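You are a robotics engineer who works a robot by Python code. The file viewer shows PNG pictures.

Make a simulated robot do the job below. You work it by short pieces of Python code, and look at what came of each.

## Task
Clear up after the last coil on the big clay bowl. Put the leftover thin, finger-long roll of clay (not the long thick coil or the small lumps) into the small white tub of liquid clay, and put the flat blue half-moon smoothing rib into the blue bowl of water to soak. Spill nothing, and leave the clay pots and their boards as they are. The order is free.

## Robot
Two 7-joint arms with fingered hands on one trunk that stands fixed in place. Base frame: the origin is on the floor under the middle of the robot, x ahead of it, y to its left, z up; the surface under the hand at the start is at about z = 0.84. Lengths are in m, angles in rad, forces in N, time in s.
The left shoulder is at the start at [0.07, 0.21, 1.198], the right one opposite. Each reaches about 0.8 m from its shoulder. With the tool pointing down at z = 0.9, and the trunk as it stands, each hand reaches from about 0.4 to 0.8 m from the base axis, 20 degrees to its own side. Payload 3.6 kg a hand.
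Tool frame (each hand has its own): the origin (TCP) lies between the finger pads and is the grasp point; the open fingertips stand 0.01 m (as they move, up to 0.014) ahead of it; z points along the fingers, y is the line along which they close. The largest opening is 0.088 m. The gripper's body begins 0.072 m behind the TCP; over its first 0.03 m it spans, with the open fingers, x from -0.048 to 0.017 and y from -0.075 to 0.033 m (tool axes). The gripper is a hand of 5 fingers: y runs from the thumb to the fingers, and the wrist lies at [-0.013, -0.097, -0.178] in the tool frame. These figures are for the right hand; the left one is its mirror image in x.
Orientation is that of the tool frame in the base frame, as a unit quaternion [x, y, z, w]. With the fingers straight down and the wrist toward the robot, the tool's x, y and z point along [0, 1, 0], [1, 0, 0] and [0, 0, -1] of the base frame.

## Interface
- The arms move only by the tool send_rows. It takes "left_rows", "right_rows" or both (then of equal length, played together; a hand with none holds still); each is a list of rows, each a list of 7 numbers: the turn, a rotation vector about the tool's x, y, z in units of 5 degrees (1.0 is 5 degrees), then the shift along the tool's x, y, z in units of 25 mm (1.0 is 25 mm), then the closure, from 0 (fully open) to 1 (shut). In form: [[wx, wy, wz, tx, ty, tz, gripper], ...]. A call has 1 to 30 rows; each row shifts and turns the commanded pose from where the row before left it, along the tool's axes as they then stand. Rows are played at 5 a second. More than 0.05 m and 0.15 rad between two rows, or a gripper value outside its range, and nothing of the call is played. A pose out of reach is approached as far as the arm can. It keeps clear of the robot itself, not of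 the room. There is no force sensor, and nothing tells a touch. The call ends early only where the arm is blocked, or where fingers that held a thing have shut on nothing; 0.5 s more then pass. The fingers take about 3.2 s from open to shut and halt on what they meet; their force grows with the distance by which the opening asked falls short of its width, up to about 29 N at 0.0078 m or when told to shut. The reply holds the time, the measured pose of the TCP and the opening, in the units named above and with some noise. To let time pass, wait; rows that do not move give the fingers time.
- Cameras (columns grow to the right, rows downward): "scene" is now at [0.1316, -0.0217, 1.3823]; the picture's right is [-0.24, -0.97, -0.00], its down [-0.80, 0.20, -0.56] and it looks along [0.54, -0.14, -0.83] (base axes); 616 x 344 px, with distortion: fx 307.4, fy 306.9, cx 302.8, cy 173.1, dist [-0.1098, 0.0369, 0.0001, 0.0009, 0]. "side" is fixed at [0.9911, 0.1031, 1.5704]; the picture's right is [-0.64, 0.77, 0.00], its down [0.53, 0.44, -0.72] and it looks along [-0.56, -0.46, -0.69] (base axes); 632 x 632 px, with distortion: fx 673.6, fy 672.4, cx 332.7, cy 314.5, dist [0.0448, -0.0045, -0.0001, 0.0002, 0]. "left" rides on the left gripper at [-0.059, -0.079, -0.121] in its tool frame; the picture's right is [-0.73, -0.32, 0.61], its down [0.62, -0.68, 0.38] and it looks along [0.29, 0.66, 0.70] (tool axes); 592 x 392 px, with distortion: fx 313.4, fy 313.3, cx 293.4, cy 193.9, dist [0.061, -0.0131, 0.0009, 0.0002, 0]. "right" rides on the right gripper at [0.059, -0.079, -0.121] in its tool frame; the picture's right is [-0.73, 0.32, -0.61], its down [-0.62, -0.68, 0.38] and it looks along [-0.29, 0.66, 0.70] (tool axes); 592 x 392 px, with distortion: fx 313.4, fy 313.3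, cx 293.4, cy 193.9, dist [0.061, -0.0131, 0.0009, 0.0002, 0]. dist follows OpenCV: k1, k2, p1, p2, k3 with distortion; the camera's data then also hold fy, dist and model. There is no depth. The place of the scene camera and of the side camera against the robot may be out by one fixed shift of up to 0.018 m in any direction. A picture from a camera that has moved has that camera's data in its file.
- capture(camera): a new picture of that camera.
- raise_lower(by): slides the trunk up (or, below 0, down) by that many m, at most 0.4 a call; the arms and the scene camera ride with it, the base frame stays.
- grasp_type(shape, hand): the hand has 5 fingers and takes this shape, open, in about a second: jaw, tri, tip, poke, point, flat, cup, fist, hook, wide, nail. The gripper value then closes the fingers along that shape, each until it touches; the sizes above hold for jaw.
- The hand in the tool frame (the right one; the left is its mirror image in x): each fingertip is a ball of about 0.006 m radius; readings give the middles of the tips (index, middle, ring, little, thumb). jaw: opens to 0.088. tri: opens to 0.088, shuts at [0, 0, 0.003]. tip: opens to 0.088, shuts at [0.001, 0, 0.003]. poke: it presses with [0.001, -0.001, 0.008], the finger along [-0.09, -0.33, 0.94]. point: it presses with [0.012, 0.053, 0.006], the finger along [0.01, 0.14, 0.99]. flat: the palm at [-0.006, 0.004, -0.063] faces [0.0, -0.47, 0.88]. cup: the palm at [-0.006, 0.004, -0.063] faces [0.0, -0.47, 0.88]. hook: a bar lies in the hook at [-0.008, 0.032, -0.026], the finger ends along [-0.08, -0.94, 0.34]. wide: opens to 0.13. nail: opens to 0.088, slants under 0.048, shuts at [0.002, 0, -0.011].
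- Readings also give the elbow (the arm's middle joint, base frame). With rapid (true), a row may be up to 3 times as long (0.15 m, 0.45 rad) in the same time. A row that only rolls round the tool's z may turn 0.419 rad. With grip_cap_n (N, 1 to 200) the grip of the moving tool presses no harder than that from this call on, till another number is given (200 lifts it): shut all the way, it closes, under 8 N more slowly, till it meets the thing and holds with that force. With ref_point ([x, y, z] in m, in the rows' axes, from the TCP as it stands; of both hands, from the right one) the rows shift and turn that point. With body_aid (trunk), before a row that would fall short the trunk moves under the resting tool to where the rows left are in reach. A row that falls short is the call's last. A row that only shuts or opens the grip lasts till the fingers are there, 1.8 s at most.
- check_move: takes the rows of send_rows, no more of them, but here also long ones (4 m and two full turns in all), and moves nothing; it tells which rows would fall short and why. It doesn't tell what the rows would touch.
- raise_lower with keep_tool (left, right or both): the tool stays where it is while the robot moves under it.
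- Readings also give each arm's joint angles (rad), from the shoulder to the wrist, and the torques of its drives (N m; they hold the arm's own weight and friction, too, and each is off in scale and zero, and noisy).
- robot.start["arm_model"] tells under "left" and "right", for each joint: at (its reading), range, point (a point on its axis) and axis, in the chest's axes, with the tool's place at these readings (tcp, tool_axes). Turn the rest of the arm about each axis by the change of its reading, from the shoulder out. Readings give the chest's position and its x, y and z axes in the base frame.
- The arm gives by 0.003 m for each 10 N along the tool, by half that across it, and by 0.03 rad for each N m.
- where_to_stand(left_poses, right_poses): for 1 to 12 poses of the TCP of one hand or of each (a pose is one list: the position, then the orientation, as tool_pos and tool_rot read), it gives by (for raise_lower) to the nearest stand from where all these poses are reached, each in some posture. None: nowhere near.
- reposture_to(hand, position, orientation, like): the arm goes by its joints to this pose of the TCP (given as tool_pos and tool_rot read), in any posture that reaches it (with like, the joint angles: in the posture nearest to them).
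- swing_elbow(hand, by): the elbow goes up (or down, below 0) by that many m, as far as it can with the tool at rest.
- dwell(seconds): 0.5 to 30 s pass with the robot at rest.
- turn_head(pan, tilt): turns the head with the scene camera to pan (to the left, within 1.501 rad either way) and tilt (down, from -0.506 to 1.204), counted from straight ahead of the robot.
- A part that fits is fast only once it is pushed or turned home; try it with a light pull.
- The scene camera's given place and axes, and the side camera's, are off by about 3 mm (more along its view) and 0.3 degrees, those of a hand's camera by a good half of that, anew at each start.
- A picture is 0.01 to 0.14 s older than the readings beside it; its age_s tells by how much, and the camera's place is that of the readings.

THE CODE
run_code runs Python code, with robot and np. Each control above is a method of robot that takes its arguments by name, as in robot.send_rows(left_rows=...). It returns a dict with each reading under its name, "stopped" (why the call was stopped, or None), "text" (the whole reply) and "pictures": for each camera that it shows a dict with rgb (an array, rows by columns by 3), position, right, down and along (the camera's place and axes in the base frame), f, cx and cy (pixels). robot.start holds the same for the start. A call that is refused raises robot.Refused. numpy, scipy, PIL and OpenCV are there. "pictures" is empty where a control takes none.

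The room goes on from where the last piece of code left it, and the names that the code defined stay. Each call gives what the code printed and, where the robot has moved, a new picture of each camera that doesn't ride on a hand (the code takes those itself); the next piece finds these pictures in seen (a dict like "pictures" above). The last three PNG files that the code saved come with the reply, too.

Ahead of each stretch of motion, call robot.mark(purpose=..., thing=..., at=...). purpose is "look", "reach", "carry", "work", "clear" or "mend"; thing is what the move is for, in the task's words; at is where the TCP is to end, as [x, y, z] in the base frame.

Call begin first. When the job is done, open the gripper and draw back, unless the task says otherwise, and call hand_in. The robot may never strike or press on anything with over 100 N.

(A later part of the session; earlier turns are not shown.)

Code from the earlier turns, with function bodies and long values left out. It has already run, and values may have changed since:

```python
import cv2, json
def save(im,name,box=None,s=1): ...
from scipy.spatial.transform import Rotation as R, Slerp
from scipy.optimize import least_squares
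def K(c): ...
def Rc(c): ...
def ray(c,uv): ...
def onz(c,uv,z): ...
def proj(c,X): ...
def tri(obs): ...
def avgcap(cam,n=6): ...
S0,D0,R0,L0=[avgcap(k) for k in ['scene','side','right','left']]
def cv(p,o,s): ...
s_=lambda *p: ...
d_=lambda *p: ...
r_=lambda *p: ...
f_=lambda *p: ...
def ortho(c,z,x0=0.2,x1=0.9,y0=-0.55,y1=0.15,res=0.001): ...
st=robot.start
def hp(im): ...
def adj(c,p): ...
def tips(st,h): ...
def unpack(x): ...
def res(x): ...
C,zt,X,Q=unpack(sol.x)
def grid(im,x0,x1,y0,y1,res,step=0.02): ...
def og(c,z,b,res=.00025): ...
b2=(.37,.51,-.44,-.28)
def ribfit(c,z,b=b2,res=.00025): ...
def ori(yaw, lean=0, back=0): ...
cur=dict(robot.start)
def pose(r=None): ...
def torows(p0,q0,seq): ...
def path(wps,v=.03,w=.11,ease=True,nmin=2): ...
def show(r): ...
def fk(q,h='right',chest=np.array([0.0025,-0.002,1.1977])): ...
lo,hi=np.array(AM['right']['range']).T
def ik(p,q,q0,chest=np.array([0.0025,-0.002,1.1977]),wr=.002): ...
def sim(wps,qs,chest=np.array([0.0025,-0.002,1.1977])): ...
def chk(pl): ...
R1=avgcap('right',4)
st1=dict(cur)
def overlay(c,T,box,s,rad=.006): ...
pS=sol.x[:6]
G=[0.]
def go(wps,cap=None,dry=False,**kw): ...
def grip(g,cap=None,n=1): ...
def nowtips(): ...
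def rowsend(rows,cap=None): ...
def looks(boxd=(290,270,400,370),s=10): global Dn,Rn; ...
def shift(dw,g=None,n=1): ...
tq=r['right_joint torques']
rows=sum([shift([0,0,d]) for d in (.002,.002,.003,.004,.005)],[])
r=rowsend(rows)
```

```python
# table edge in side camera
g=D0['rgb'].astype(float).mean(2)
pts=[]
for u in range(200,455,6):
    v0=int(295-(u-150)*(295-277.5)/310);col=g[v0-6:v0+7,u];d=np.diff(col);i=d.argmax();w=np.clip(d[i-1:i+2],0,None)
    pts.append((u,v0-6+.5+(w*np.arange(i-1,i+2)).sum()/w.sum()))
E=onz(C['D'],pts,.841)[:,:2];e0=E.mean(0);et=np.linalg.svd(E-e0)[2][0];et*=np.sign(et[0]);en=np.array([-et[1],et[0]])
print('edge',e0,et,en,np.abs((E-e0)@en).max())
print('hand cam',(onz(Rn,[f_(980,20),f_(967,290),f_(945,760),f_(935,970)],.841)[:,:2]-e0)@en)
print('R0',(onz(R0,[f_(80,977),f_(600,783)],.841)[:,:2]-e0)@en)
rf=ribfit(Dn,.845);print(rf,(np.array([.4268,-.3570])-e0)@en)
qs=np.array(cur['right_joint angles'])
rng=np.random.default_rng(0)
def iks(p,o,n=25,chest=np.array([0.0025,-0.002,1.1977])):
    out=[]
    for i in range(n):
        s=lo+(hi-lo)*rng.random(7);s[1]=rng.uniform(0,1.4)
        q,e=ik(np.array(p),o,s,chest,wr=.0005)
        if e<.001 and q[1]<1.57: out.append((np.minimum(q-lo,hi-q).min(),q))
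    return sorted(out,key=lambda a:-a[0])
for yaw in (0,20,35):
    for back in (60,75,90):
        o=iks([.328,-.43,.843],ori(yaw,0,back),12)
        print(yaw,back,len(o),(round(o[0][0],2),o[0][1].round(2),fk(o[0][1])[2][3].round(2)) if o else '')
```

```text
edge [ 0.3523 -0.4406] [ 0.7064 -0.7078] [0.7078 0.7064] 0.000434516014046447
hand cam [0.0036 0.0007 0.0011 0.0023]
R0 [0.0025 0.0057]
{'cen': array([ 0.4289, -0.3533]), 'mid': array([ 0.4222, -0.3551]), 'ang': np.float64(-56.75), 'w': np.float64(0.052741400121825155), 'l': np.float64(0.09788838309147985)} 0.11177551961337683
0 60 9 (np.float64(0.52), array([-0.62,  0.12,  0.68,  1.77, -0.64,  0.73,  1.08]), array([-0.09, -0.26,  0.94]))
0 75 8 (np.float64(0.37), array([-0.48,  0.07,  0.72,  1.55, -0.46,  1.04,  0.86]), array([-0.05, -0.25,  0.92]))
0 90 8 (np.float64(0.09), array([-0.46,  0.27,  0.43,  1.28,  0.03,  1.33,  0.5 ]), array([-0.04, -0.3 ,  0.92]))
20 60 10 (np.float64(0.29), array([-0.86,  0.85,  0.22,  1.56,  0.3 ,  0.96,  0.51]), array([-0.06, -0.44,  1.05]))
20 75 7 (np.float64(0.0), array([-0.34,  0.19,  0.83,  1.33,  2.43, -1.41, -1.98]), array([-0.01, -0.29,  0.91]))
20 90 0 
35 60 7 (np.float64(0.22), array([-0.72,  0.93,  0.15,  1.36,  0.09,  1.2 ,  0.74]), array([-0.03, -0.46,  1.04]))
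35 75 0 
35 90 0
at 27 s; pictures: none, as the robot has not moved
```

```python
def top(yaw,down=0,roll=0):
    # thumb above, fingers below; z heads along yaw, pitched down
    return ori(yaw-180,0,-(90-down))*R.from_euler('z',roll,degrees=True)
print(top(30,25).as_matrix().T)
p,q=pose()
pe=[.385,-.387,.852]
for nm,o in [('top30,20',top(30,20)),('top15,20',top(15,20)),('top30,0',top(30,0)),('top15,0',top(15,0)),('bel0,65',ori(0,0,65))]:
    g=np.array([.328,-.43,.843]);pre=g-o.apply([0,0,.04])
    mid=Slerp([0,1],R.concatenate([q,o]))(.5)
    pl=[(pe,q,.6),([.37,-.40,.88],q,.6),([.31,-.45,.89],mid,.6),(pre,o,.6),(g,o,.6),(g+[0,0,.06],o,.6)]
    print(nm);sim([(p,q,.6)]+pl,qs);chk(pl)
```

```text
[[ 0.5    -0.866   0.    ]
 [-0.366  -0.2113 -0.9063]
 [ 0.7849  0.4532 -0.4226]]
top30,20
[ 0.385 -0.387  0.852] [ 1.78  1.26 -2.45  2.2   0.61 -1.38  2.18] 0.0 elbow [ 0.18 -0.5   1.2 ] wrist [ 0.33 -0.31  1.03]
[ 0.37 -0.4   0.88] [ 1.98  1.39 -2.57  2.28  0.62 -1.41  2.07] 0.0016 elbow [ 0.14 -0.51  1.2 ] wrist [ 0.32 -0.32  1.06]
[ 0.31 -0.45  0.89] [ 2.07  2.11 -2.29  2.2   1.06 -1.3   2.  ] 0.0 elbow [-0.04 -0.48  1.11] wrist [ 0.25 -0.46  1.08]
[ 0.2954 -0.4488  0.8567] [ 2.22  2.49 -2.35  2.03  1.4  -1.11  2.26] 0.0 elbow [-0.1  -0.41  1.04] wrist [ 0.17 -0.5   1.01]
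[ 0.328 -0.43   0.843] [ 2.32  2.44 -2.48  2.02  1.31 -1.07  2.36] 0.0 elbow [-0.08 -0.42  1.03] wrist [ 0.21 -0.49  0.99]
[ 0.328 -0.43   0.903] [ 2.27  2.41 -2.31  2.14  1.38 -1.19  2.46] 0.0 elbow [-0.08 -0.43  1.05] wrist [ 0.21 -0.49  1.05]
every row is in reach
top15,20
[ 0.385 -0.387  0.852] [ 1.78  1.26 -2.45  2.2   0.61 -1.38  2.18] 0.0 elbow [ 0.18 -0.5   1.2 ] wrist [ 0.33 -0.31  1.03]
[ 0.37 -0.4   0.88] [ 1.98  1.39 -2.57  2.28  0.62 -1.41  2.07] 0.0016 elbow [ 0.14 -0.51  1.2 ] wrist [ 0.32 -0.32  1.06]
[ 0.31 -0.45  0.89] [ 2.07  2.15 -2.31  2.25  0.97 -1.29  2.16] 0.0 elbow [-0.05 -0.48  1.11] wrist [ 0.24 -0.44  1.08]
[ 0.2917 -0.4397  0.8567] [ 2.16  2.57 -2.39  2.19  1.18 -0.99  2.64] 0.0 elbow [-0.12 -0.39  1.04] wrist [ 0.16 -0.46  1.01]
[ 0.328 -0.43   0.843] [ 2.29  2.5  -2.51  2.14  1.08 -0.99  2.73] 0.0 elbow [-0.09 -0.41  1.03] wrist [ 0.2  -0.45  0.99]
[ 0.328 -0.43   0.903] [ 2.24  2.47 -2.34  2.26  1.17 -1.12  2.81] 0.0 elbow [-0.09 -0.42  1.04] wrist [ 0.2  -0.45  1.05]
every row is in reach
top30,0
[ 0.385 -0.387  0.852] [ 1.78  1.26 -2.45  2.2   0.61 -1.38  2.18] 0.0 elbow [ 0.18 -0.5   1.2 ] wrist [ 0.33 -0.31  1.03]
[ 0.37 -0.4   0.88] [ 1.98  1.39 -2.57  2.28  0.62 -1.41  2.07] 0.0016 elbow [ 0.14 -0.51  1.2 ] wrist [ 0.32 -0.32  1.06]
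[ 0.31 -0.45  0.89] [ 2.07  2.2  -2.26  2.12  1.23 -1.15  1.78] 0.0 elbow [-0.06 -0.47  1.1 ] wrist [ 0.23 -0.49  1.07]
[ 0.2934 -0.45    0.843 ] [ 2.23  2.57 -2.43  1.82  1.86 -0.92  1.75] 0.0 elbow [-0.11 -0.39  1.03] wrist [ 0.13 -0.53  0.94]
[ 0.328 -0.43   0.843] [ 2.29  2.51 -2.52  1.85  1.78 -0.84  1.87] 0.0 elbow [-0.09 -0.4   1.02] wrist [ 0.17 -0.51  0.94]
[ 0.328 -0.43   0.903] [ 2.19  2.48 -2.37  2.01  1.78 -0.88  2.03] 0.0 elbow [-0.11 -0.41  1.05] wrist [ 0.17 -0.51  1.  ]
every row is in reach
top15,0
[ 0.385 -0.387  0.852] [ 1.78  1.26 -2.45  2.2   0.61 -1.38  2.18] 0.0 elbow [ 0.18 -0.5   1.2 ] wrist [ 0.33 -0.31  1.03]
[ 0.37 -0.4   0.88] [ 1.98  1.39 -2.57  2.28  0.62 -1.41  2.07] 0.0016 elbow [ 0.14 -0.51  1.2 ] wrist [ 0.32 -0.32  1.06]
[ 0.31 -0.45  0.89] [ 2.05  2.26 -2.27  2.19  1.11 -1.09  1.94] 0.0 elbow [-0.08 -0.46  1.1 ] wrist [ 0.21 -0.47  1.07]
[ 0.2894 -0.4404  0.843 ] [ 2.05  2.57 -2.52  2.    1.77 -0.51  2.01] 0.0 elbow [-0.14 -0.39  1.06] wrist [ 0.11 -0.47  0.94]
[ 0.328 -0.43   0.843] [ 2.2   2.57 -2.57  2.01  1.53 -0.57  2.23] 0.001 elbow [-0.12 -0.39  1.03] wrist [ 0.15 -0.46  0.94]
[ 0.328 -0.43   0.903] [ 2.11  2.54 -2.41  2.17  1.48 -0.64  2.42] 0.0 elbow [-0.13 -0.4   1.05] wrist [ 0.15 -0.46  1.  ]
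every row is in reach
bel0,65
[ 0.385 -0.387  0.852] [ 1.78  1.26 -2.45  2.2   0.61 -1.38  2.18] 0.0 elbow [ 0.18 -0.5   1.2 ] wrist [ 0.33 -0.31  1.03]
[ 0.37 -0.4   0.88] [ 1.98  1.39 -2.57  2.28  0.62 -1.41  2.07] 0.0016 elbow [ 0.14 -0.51  1.2 ] wrist [ 0.32 -0.32  1.06]
[ 0.31 -0.45  0.89] [ 1.65  2.11 -2.57  2.35 -0.77 -0.87  2.13] 0.0 elbow [-0.07 -0.48  1.16] wrist [ 0.14 -0.39  0.99]
[ 0.2917 -0.43    0.8599] [ 1.19  1.7  -2.57  1.95 -1.67 -1.41  2.83] 0.0527 elbow [ 0.04 -0.52  1.18] wrist [ 0.1  -0.46  0.91]
[ 0.328 -0.43   0.843] [ 1.22  1.58 -2.57  1.89 -1.57 -1.41  2.83] 0.0555 elbow [ 0.07 -0.52  1.17] wrist [ 0.14 -0.46  0.89]
[ 0.328 -0.43   0.903] [ 1.28  1.7  -2.57  1.98 -1.64 -1.41  2.8 ] 0.0185 elbow [ 0.04 -0.52  1.18] wrist [ 0.13 -0.45  0.91]
right hand would fall short: row 4, 5, 6 (row 4: joint 3, 6 at its end (1 is at the shoulder); short by 0.021 m and 0.349 rad; another posture of the arm reaches the last pose; with body_aid the robot looks for a place from which the rows are in reach)
at 27 s; pictures: scene, side
```

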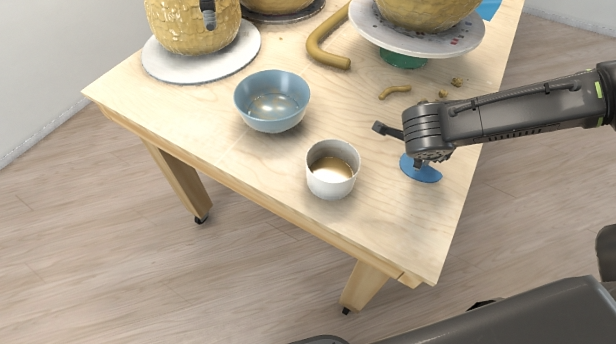

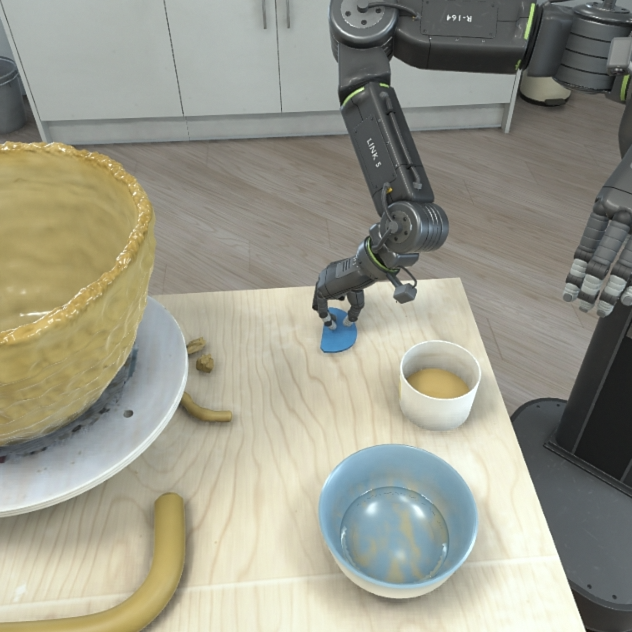

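```python
mid=np.array([.4230,-.3550]);a=np.radians(-56.3);vv=np.array([np.cos(a),np.sin(a)]);uu=np.array([-vv[1],vv[0]])
W=onz(Rn,[f_(*x) for x in [(572,457),(660,538),(530,452),(493,503),(480,548),(476,600),(487,650),(508,698),(545,742),(600,774),(660,790),(720,788),(772,768)]],.8465)[:,:2]
print(np.c_[(W-mid)@uu,(W-mid)@vv]*1000)
def ruv(u,v,z): return np.r_[mid+uu*u+vv*v,z]
qp=ori(-56.3,4.0,0);pd=np.array([-.5,-.866,0])
seat=ruv(.034,.0055,.852)
pl=[(ruv(.047,.009,.864),qp,.58),(ruv(.047,.009,.852),qp,.58),(seat,qp,.58),(seat+pd*.107,qp,.58),(seat+pd*.107+[0,0,.015],qp,.58),([.362,-.46,.865],ori(-45),.4),([.362,-.46,.845],ori(-45),.4),([.39,-.42,.88],ori(-45),.4),([.52,-.30,.93],ori(-25),.4),([.64,-.11,.96],ori(10),.4),([.65,-.10,.87],ori(10),.4)]
sim([(p,q,.6)]+pl,qs);chk(pl)
```

```text
[[ 39.7513  26.9723]
 [ 12.2137  26.8655]
 [ 47.4612  20.4742]
 [ 46.8136   5.3528]
 [ 43.4085  -3.972 ]
 [ 38.099  -12.6612]
 [ 30.9935 -18.8915]
 [ 22.6703 -23.5707]
 [ 12.0621 -25.9155]
 [ -1.0712 -24.5181]
 [-14.7541 -19.8332]
 [-28.2405 -11.5023]
 [-39.727    0.1444]]
[ 0.4671 -0.3364  0.864 ] [ 1.73  0.95 -2.31  1.97  0.85 -1.38  2.22] 0.0 elbow [ 0.27 -0.45  1.21] wrist [ 0.41 -0.26  1.04]
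[ 0.4671 -0.3364  0.852 ] [ 1.7   0.93 -2.32  1.95  0.83 -1.36  2.24] 0.0 elbow [ 0.27 -0.44  1.2 ] wrist [ 0.41 -0.26  1.03]
[ 0.4543 -0.3407  0.852 ] [ 1.71  0.97 -2.33  1.99  0.81 -1.37  2.25] 0.0 elbow [ 0.26 -0.45  1.2 ] wrist [ 0.4  -0.26  1.03]
[ 0.4008 -0.4334  0.852 ] [ 1.8   1.34 -2.44  2.08  0.63 -1.28  2.04] 0.0 elbow [ 0.16 -0.51  1.2 ] wrist [ 0.35 -0.35  1.03]
[ 0.4008 -0.4334  0.867 ] [ 1.84  1.38 -2.42  2.11  0.65 -1.32  1.99] 0.0 elbow [ 0.15 -0.51  1.2 ] wrist [ 0.35 -0.35  1.05]
[ 0.362 -0.46   0.865] [ 1.84  1.73 -2.39  2.19  0.48 -1.11  1.66] 0.0 elbow [ 0.05 -0.52  1.17] wrist [ 0.28 -0.4   1.04]
[ 0.362 -0.46   0.845] [ 1.82  1.68 -2.45  2.15  0.42 -1.06  1.75] 0.0 elbow [ 0.06 -0.52  1.17] wrist [ 0.28 -0.4   1.02]
[ 0.39 -0.42  0.88] [ 1.87  1.55 -2.4   2.22  0.54 -1.21  1.8 ] 0.0 elbow [ 0.1  -0.52  1.18] wrist [ 0.31 -0.36  1.06]
[ 0.52 -0.3   0.93] [ 1.87  1.03 -2.25  2.    0.82 -1.1   1.69] 0.0 elbow [ 0.24 -0.46  1.23] wrist [ 0.43 -0.27  1.11]
[ 0.64 -0.11  0.96] [ 1.77  0.48 -2.09  1.45  1.21 -0.76  1.06] 0.0 elbow [ 0.35 -0.33  1.24] wrist [ 0.55 -0.14  1.14]
[ 0.65 -0.1   0.87] [ 1.58  0.38 -2.12  1.27  1.08 -0.64  1.13] 0.0 elbow [ 0.36 -0.3   1.19] wrist [ 0.56 -0.13  1.05]
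every row is in reach
at 27 s; pictures: scene, side
```

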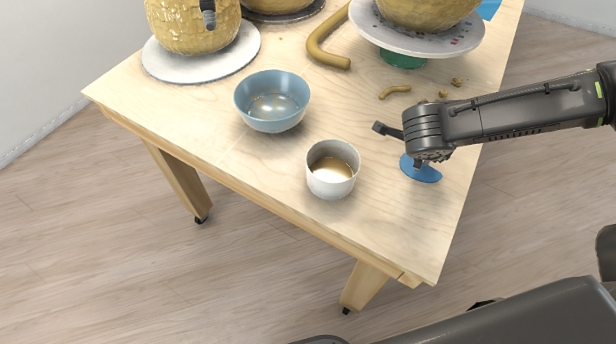

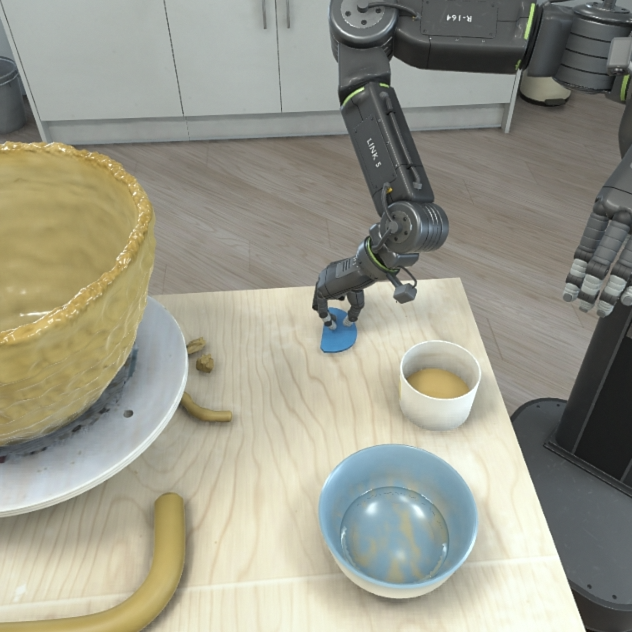

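```python
seat=ruv(.031,.0035,.8523)
robot.mark(purpose='work',thing='flat blue half-moon smoothing rib (slide it to the table edge to get a grip)',at=(seat+pd*.10).tolist())
p,q=pose();e1=ruv(.044,.007,.863)
seq=[(p+(e1-p)*s,qp,.52) for s in (.08,.25,.47,.7,.88,.97)]+[(ruv(.044,.007,z),qp,.52) for z in (.860,.856,.853)]+[(ruv(.042,.0065,.8523),qp,.52),(ruv(.037,.005,.8523),qp,.52),(seat,qp,.52)]
seq+=[(seat+pd*d,qp,.52) for d in (.006,.013,.021,.029,.037,.045,.053,.061,.067,.07)]
rowsend(torows(p,q,seq))
looks((280,240,400,360),8)
```

```text
stopped None
time_s 31.6
right_tool_pos [0.4152, -0.4018, 0.8523]
right_tool_rot [0.956, 0.291, -0.034, 0.01]
right_width 0.0418
right_fingertips [[0.0081, 0.0268, 0.0025], [-0.0077, 0.0269, 0.0041], [-0.0214, -0.0056, -0.0465], [-0.0314, -0.0073, -0.0525], [0.0007, -0.0286, 0.0027]]
right_joint angles [1.735, 1.244, -2.354, 2.094, 0.67, -1.353, 2.115]
right_joint torques [5.96, -1.19, 5.21, 0.59, -0.49, -0.42, 0.1]
right_elbow [0.1895, -0.4944, 1.1951]
chest position [0.0032, -0.0019, 1.196]
left_tool_pos [0.5004, -0.0092, 1.2019]
tips [[ 0.4367 -0.4197  0.8492]
 [ 0.3997 -0.3778  0.8496]]
settled tips [[ 0.437 -0.42   0.848]
 [ 0.399 -0.379  0.848]] 0.05590169943749471
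at 32 s; pictures: scene, side, b.png, a.png
```

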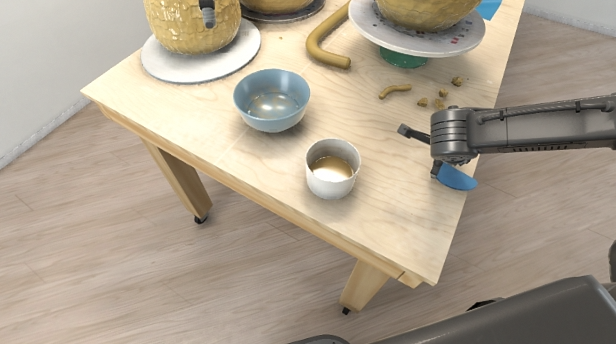

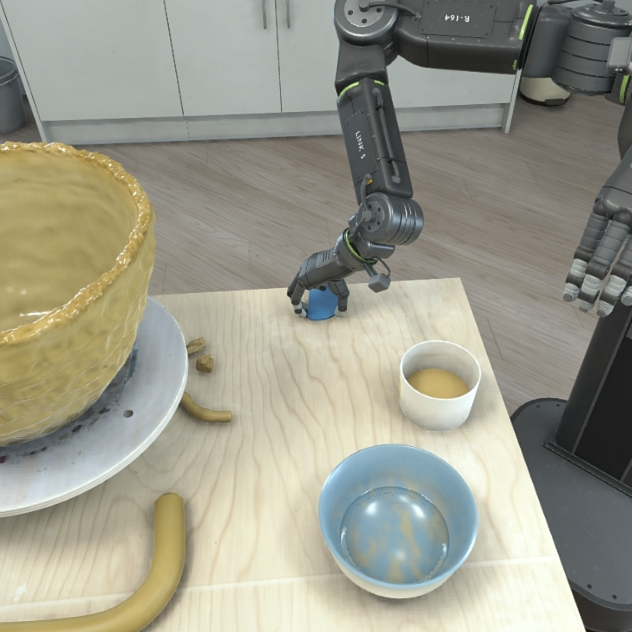

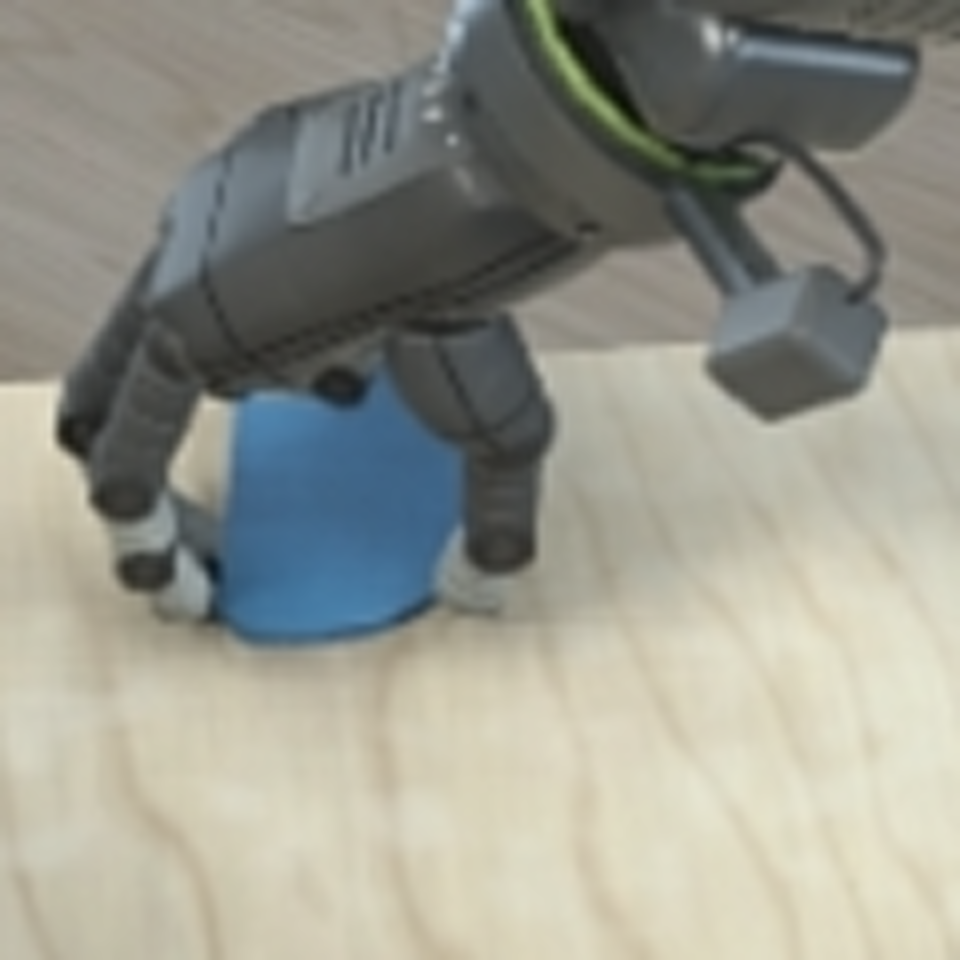

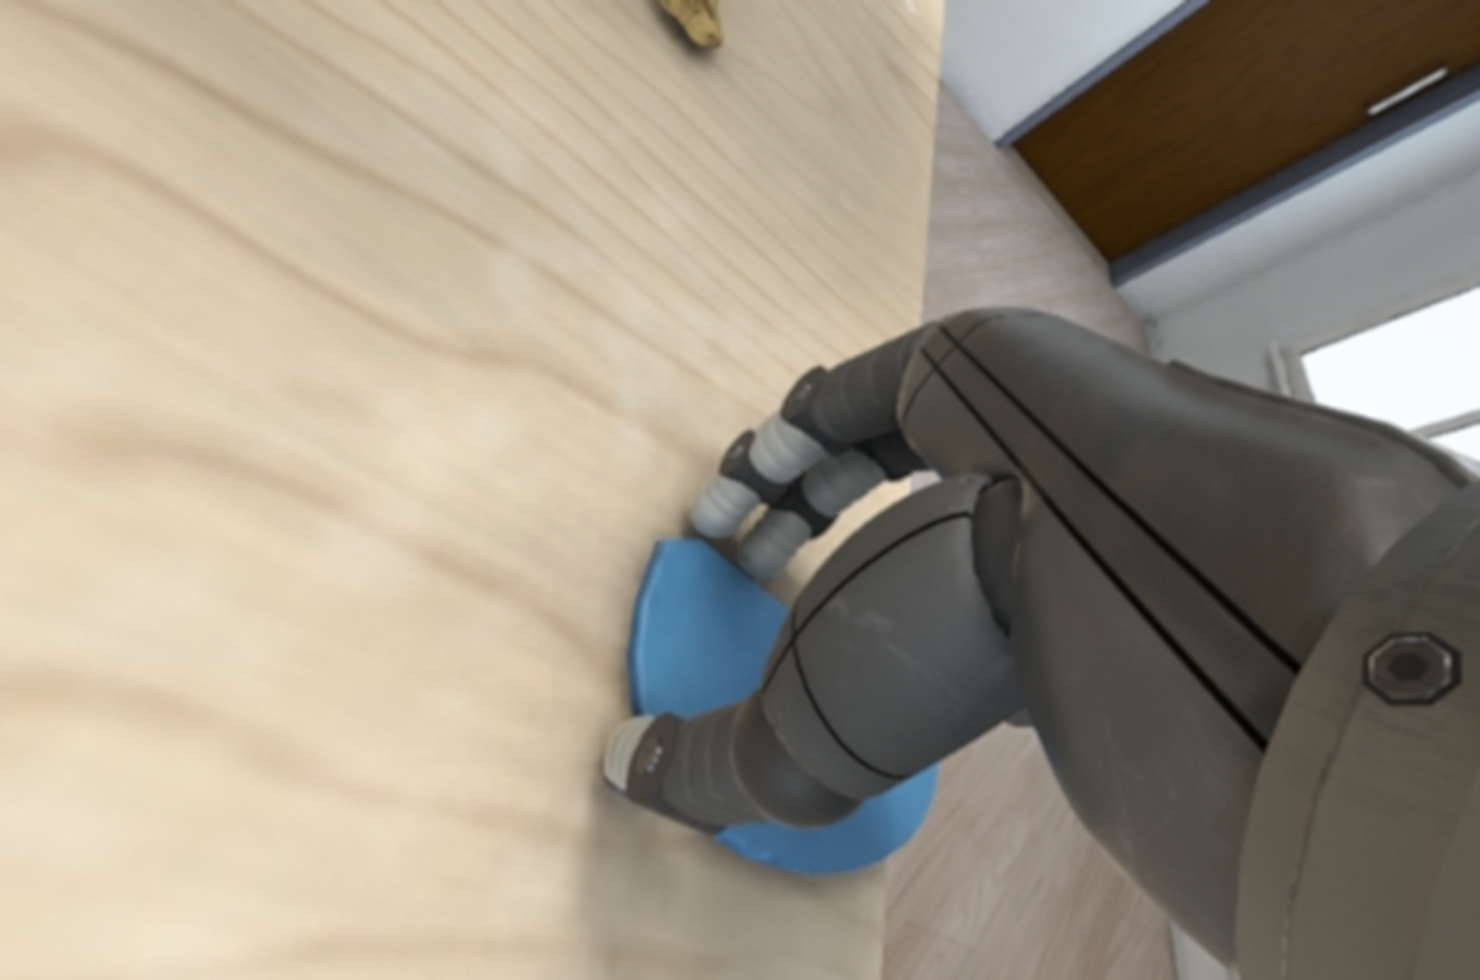

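```python
from scipy.spatial import cKDTree
def ribcont(c,z,b,res=.00025):
    im=ortho(c,z,*b,res).astype(int); m=((im[...,2]-im[...,0])>30).astype(np.uint8)
    cs,_=cv2.findContours(m,cv2.RETR_EXTERNAL,cv2.CHAIN_APPROX_NONE);cs=[x for x in cs if cv2.contourArea(x)>300]
    wood=cv2.dilate((((im[...,0]-im[...,2])>10)&(im[...,0]>105)).astype(np.uint8),np.ones((13,13),np.uint8))
    cn=np.vstack(cs)[:,0];ok=wood[cn[:,1],cn[:,0]]>0
    return np.c_[b[1]-cn[:,1]*res,b[3]-cn[:,0]*res],ok
tp,_=ribcont(C['R'],.845,b2);r0=ribfit(C['R'],.845);a0=np.radians(r0['ang'])
def frame(a): v=np.array([np.cos(a),np.sin(a)]);return np.array([[-v[1],v[0]],v])
TP=(tp-r0['cen'])@frame(a0).T;tree=cKDTree(TP)
print(TP.min(0),TP.max(0))
for u in range(-45,45,5):
    s=TP[np.abs(TP[:,0]*1000-u)<.7];print(u,(s[:,1].min()*1000).round(1),(s[:,1].max()*1000).round(1),end=' | ')
print()
def ribpose(c,z,guess,b=(.29,.46,-.54,-.35)):
    pts,ok=ribcont(c,z,b);pts=pts[ok]
    s=least_squares(lambda x:tree.query((pts-x[:2])@frame(x[2]).T)[0],guess,loss='soft_l1',f_scale=.0005,diff_step=1e-3)
    return s.x,np.median(s.fun)
Sn=adj(avgcap('scene',4),pS)
g0=[.388,-.417,np.radians(-57)]
for nm,c,z in (('R',Rn,.846),('D',Dn,.843),('S',Sn,.844)):
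    x,e=ribpose(c,z,g0);print(nm,x[:2],np.degrees(x[2]),e,'inside',(x[:2]-e0)@en)
print('edge R',(onz(Rn,[f_(944,20),f_(922,300),f_(884,880),f_(880,970)],.842)[:,:2]-e0)@en)
b4=(.31,.46,-.50,-.35)
def ogm(c,z,b=b4,res=.0003):
    im=og(c,z,b,res)
    px=lambda P:(int(round((b[3]-P[1])/res)),int(round((b[1]-P[0])/res)))
    cv2.line(im,px(e0-et*.2),px(e0+et*.2),(255,0,0),1);return im
save(np.hstack([ogm(Rn,.842),ogm(Dn,.841),ogm(Sn,.841)]),'a.png')
```

```text
[-0.0488 -0.0291] [0.0459 0.023 ]
-45 -3.6 20.0 | -40 -10.2 22.5 | -35 -14.9 22.6 | -30 -18.4 22.8 | -25 -21.2 22.9 | -20 -23.6 22.9 | -15 -25.5 22.8 | -10 -26.9 22.8 | -5 -28.2 22.8 | 0 -28.9 23.0 | 5 -29.0 22.9 | 10 -29.0 22.9 | 15 -28.5 22.8 | 20 -27.3 22.8 | 25 -25.2 22.9 | 30 -22.6 23.0 | 35 -18.4 22.9 | 40 -12.3 21.7 | 
R [ 0.3912 -0.4176] -52.258084098918566 0.00035214193917008273 inside 0.04381559997274678
numpy/_core/fromnumeric.py:3860: RuntimeWarning: Mean of empty slice.
  return _methods._mean(a, axis=axis, dtype=dtype,
numpy/_core/_methods.py:144: RuntimeWarning: invalid value encountered in scalar divide
  ret = ret.dtype.type(ret / rcount)
D [ 0.388 -0.417] -57.00000000000001 nan inside 0.04192801957887936
S [ 0.388 -0.417] -57.00000000000001 nan inside 0.04192801957887936
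edge R [0.0078 0.0068 0.0059 0.0055]
at 32 s; pictures: a.png
```

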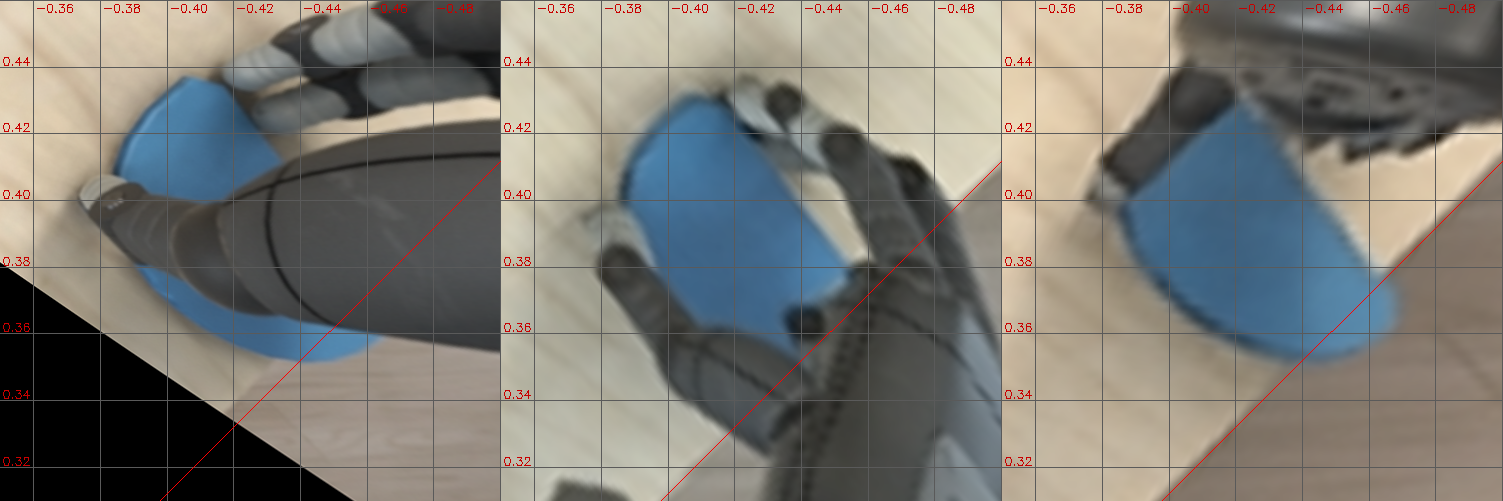

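```python
p,q=pose();d=np.array([-.62,-.785,0])*.027
seq=[(p+d*s,R.from_euler('z',-4*s,degrees=True)*q,.52) for s in (.12,.32,.54,.74,.9,1)]
rowsend(torows(p,q,seq))
looks((270,220,390,340),8)
Sn=adj(avgcap('scene',4),pS)
b4=(.30,.45,-.51,-.36)
save(np.hstack([ogm(Rn,.842,b4),ogm(Dn,.841,b4),ogm(Sn,.841,b4)]),'c.png')
```

```text
stopped None
time_s 33.2
right_tool_pos [0.3987, -0.4227, 0.851]
right_tool_rot [0.966, 0.256, -0.036, 0.006]
right_width 0.0418
right_fingertips [[0.0081, 0.0268, 0.0025], [-0.0077, 0.0269, 0.0041], [-0.0214, -0.0056, -0.0465], [-0.0314, -0.0073, -0.0525], [0.0007, -0.0286, 0.0027]]
right_joint angles [1.679, 1.339, -2.288, 2.101, 0.658, -1.374, 2.093]
right_joint torques [5.02, -0.43, 5.16, 0.52, -0.35, -0.38, 0.16]
right_elbow [0.1636, -0.5028, 1.1881]
chest position [0.0029, -0.0014, 1.1951]
left_tool_pos [0.5003, -0.0092, 1.2018]
tips [[ 0.4188 -0.4421  0.8477]
 [ 0.385  -0.3976  0.8485]]
settled tips [[ 0.418 -0.443  0.848]
 [ 0.384 -0.399  0.848]] 0.05560575509783135
at 33 s; pictures: scene, side, b.png, a.png, c.png
```

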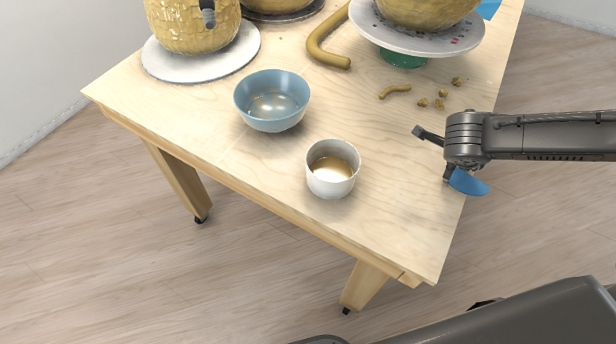

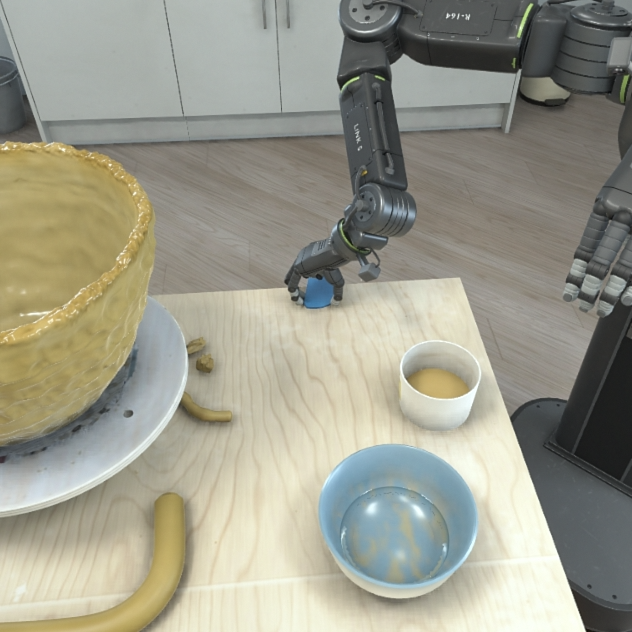

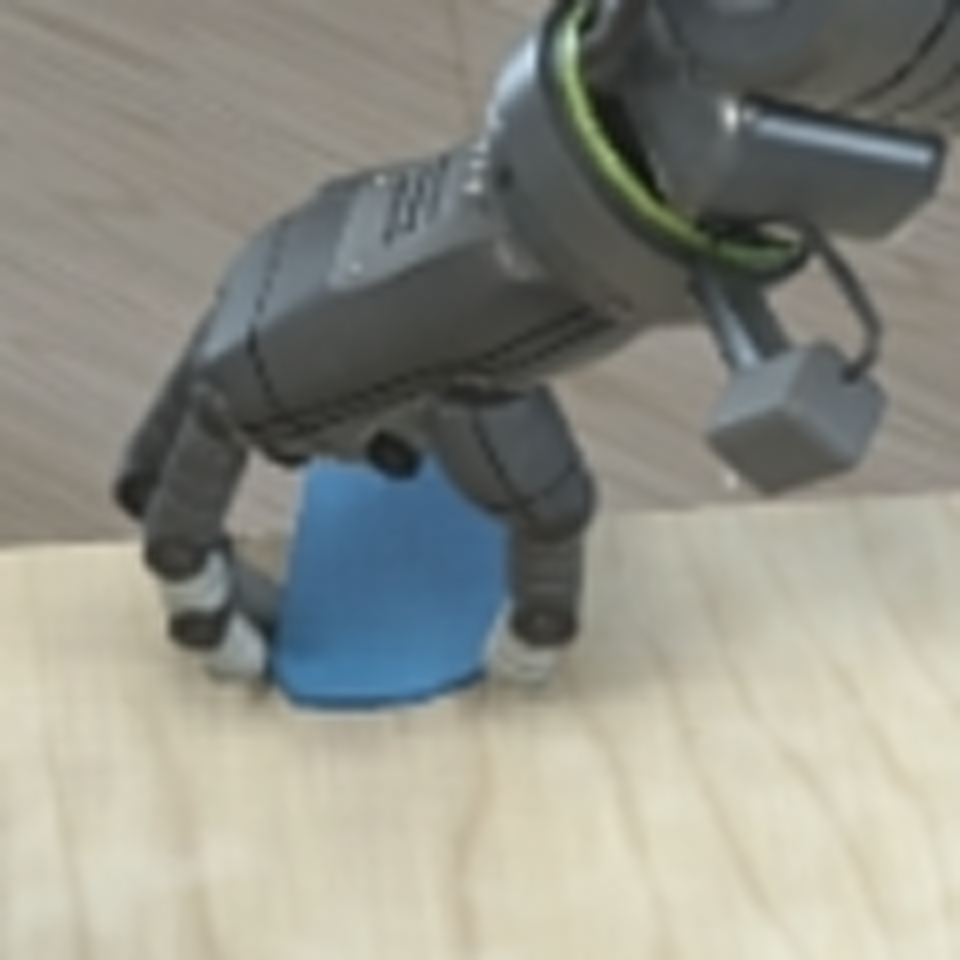

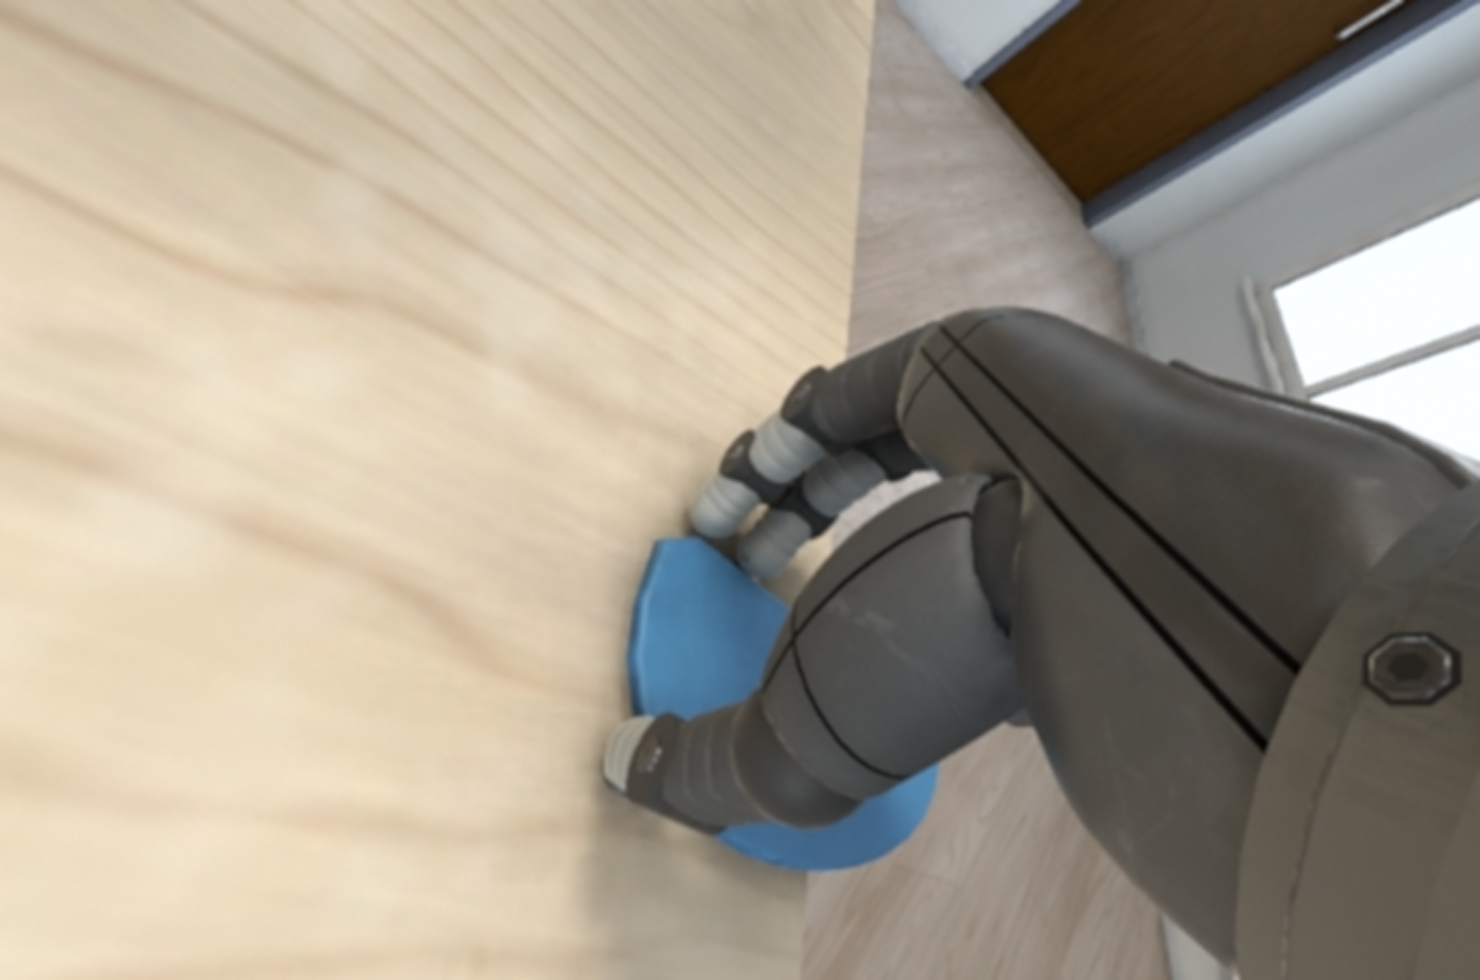

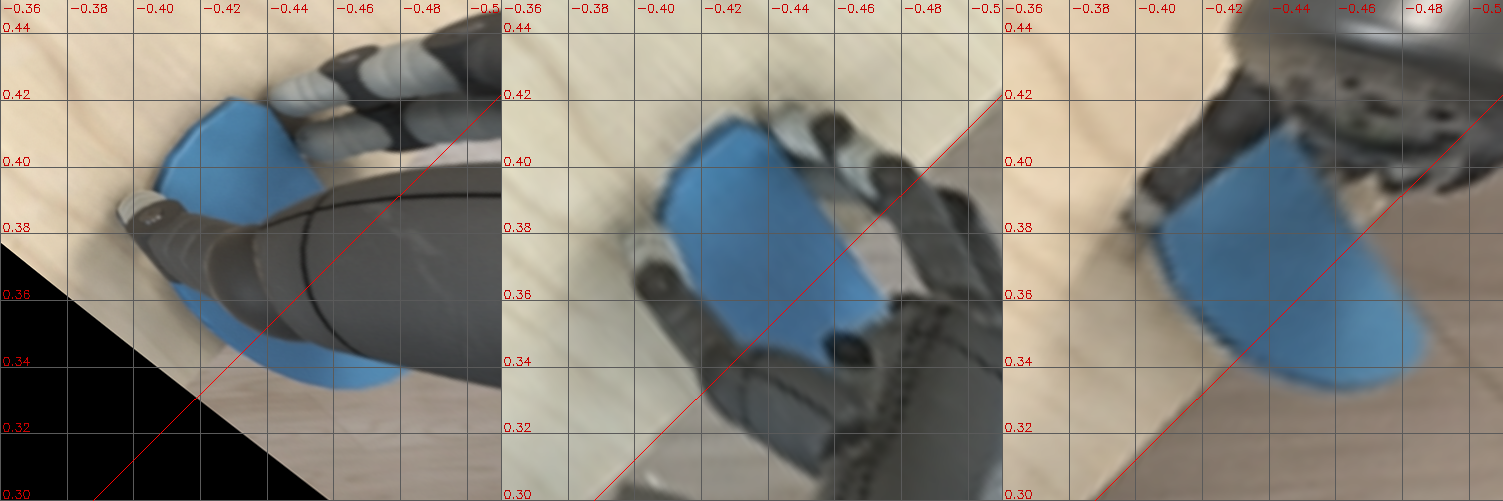

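```python
T=(tips(cur,'right')+nowtips())/2
save(overlay(Dn,T[[0,1,4]],(285,270,355,320),16),'b.png')
save(overlay(Rn,T[[0,1,4]],(220,160,380,360),5),'a.png')
save(overlay(Sn,T[[0,1,4]],(430,150,500,210),14),'c.png')
p,q=pose();print(q.inv().apply(Rn['position']-p),q.inv().apply(Rn['along']))
for c,s_t in ((R0,st),(R1,st1)):
    pp,qq=pose(s_t);print(qq.inv().apply(c['position']-pp),qq.inv().apply(c['along']))
```

```text
[ 0.0597 -0.0795 -0.1219] [-0.2873  0.6591  0.6949]
[ 0.0608 -0.0781 -0.1218] [-0.2926  0.6577  0.6941]
[ 0.0616 -0.0793 -0.1219] [-0.2914  0.6558  0.6965]
at 33 s; pictures: scene, side, b.png, a.png, c.png
```

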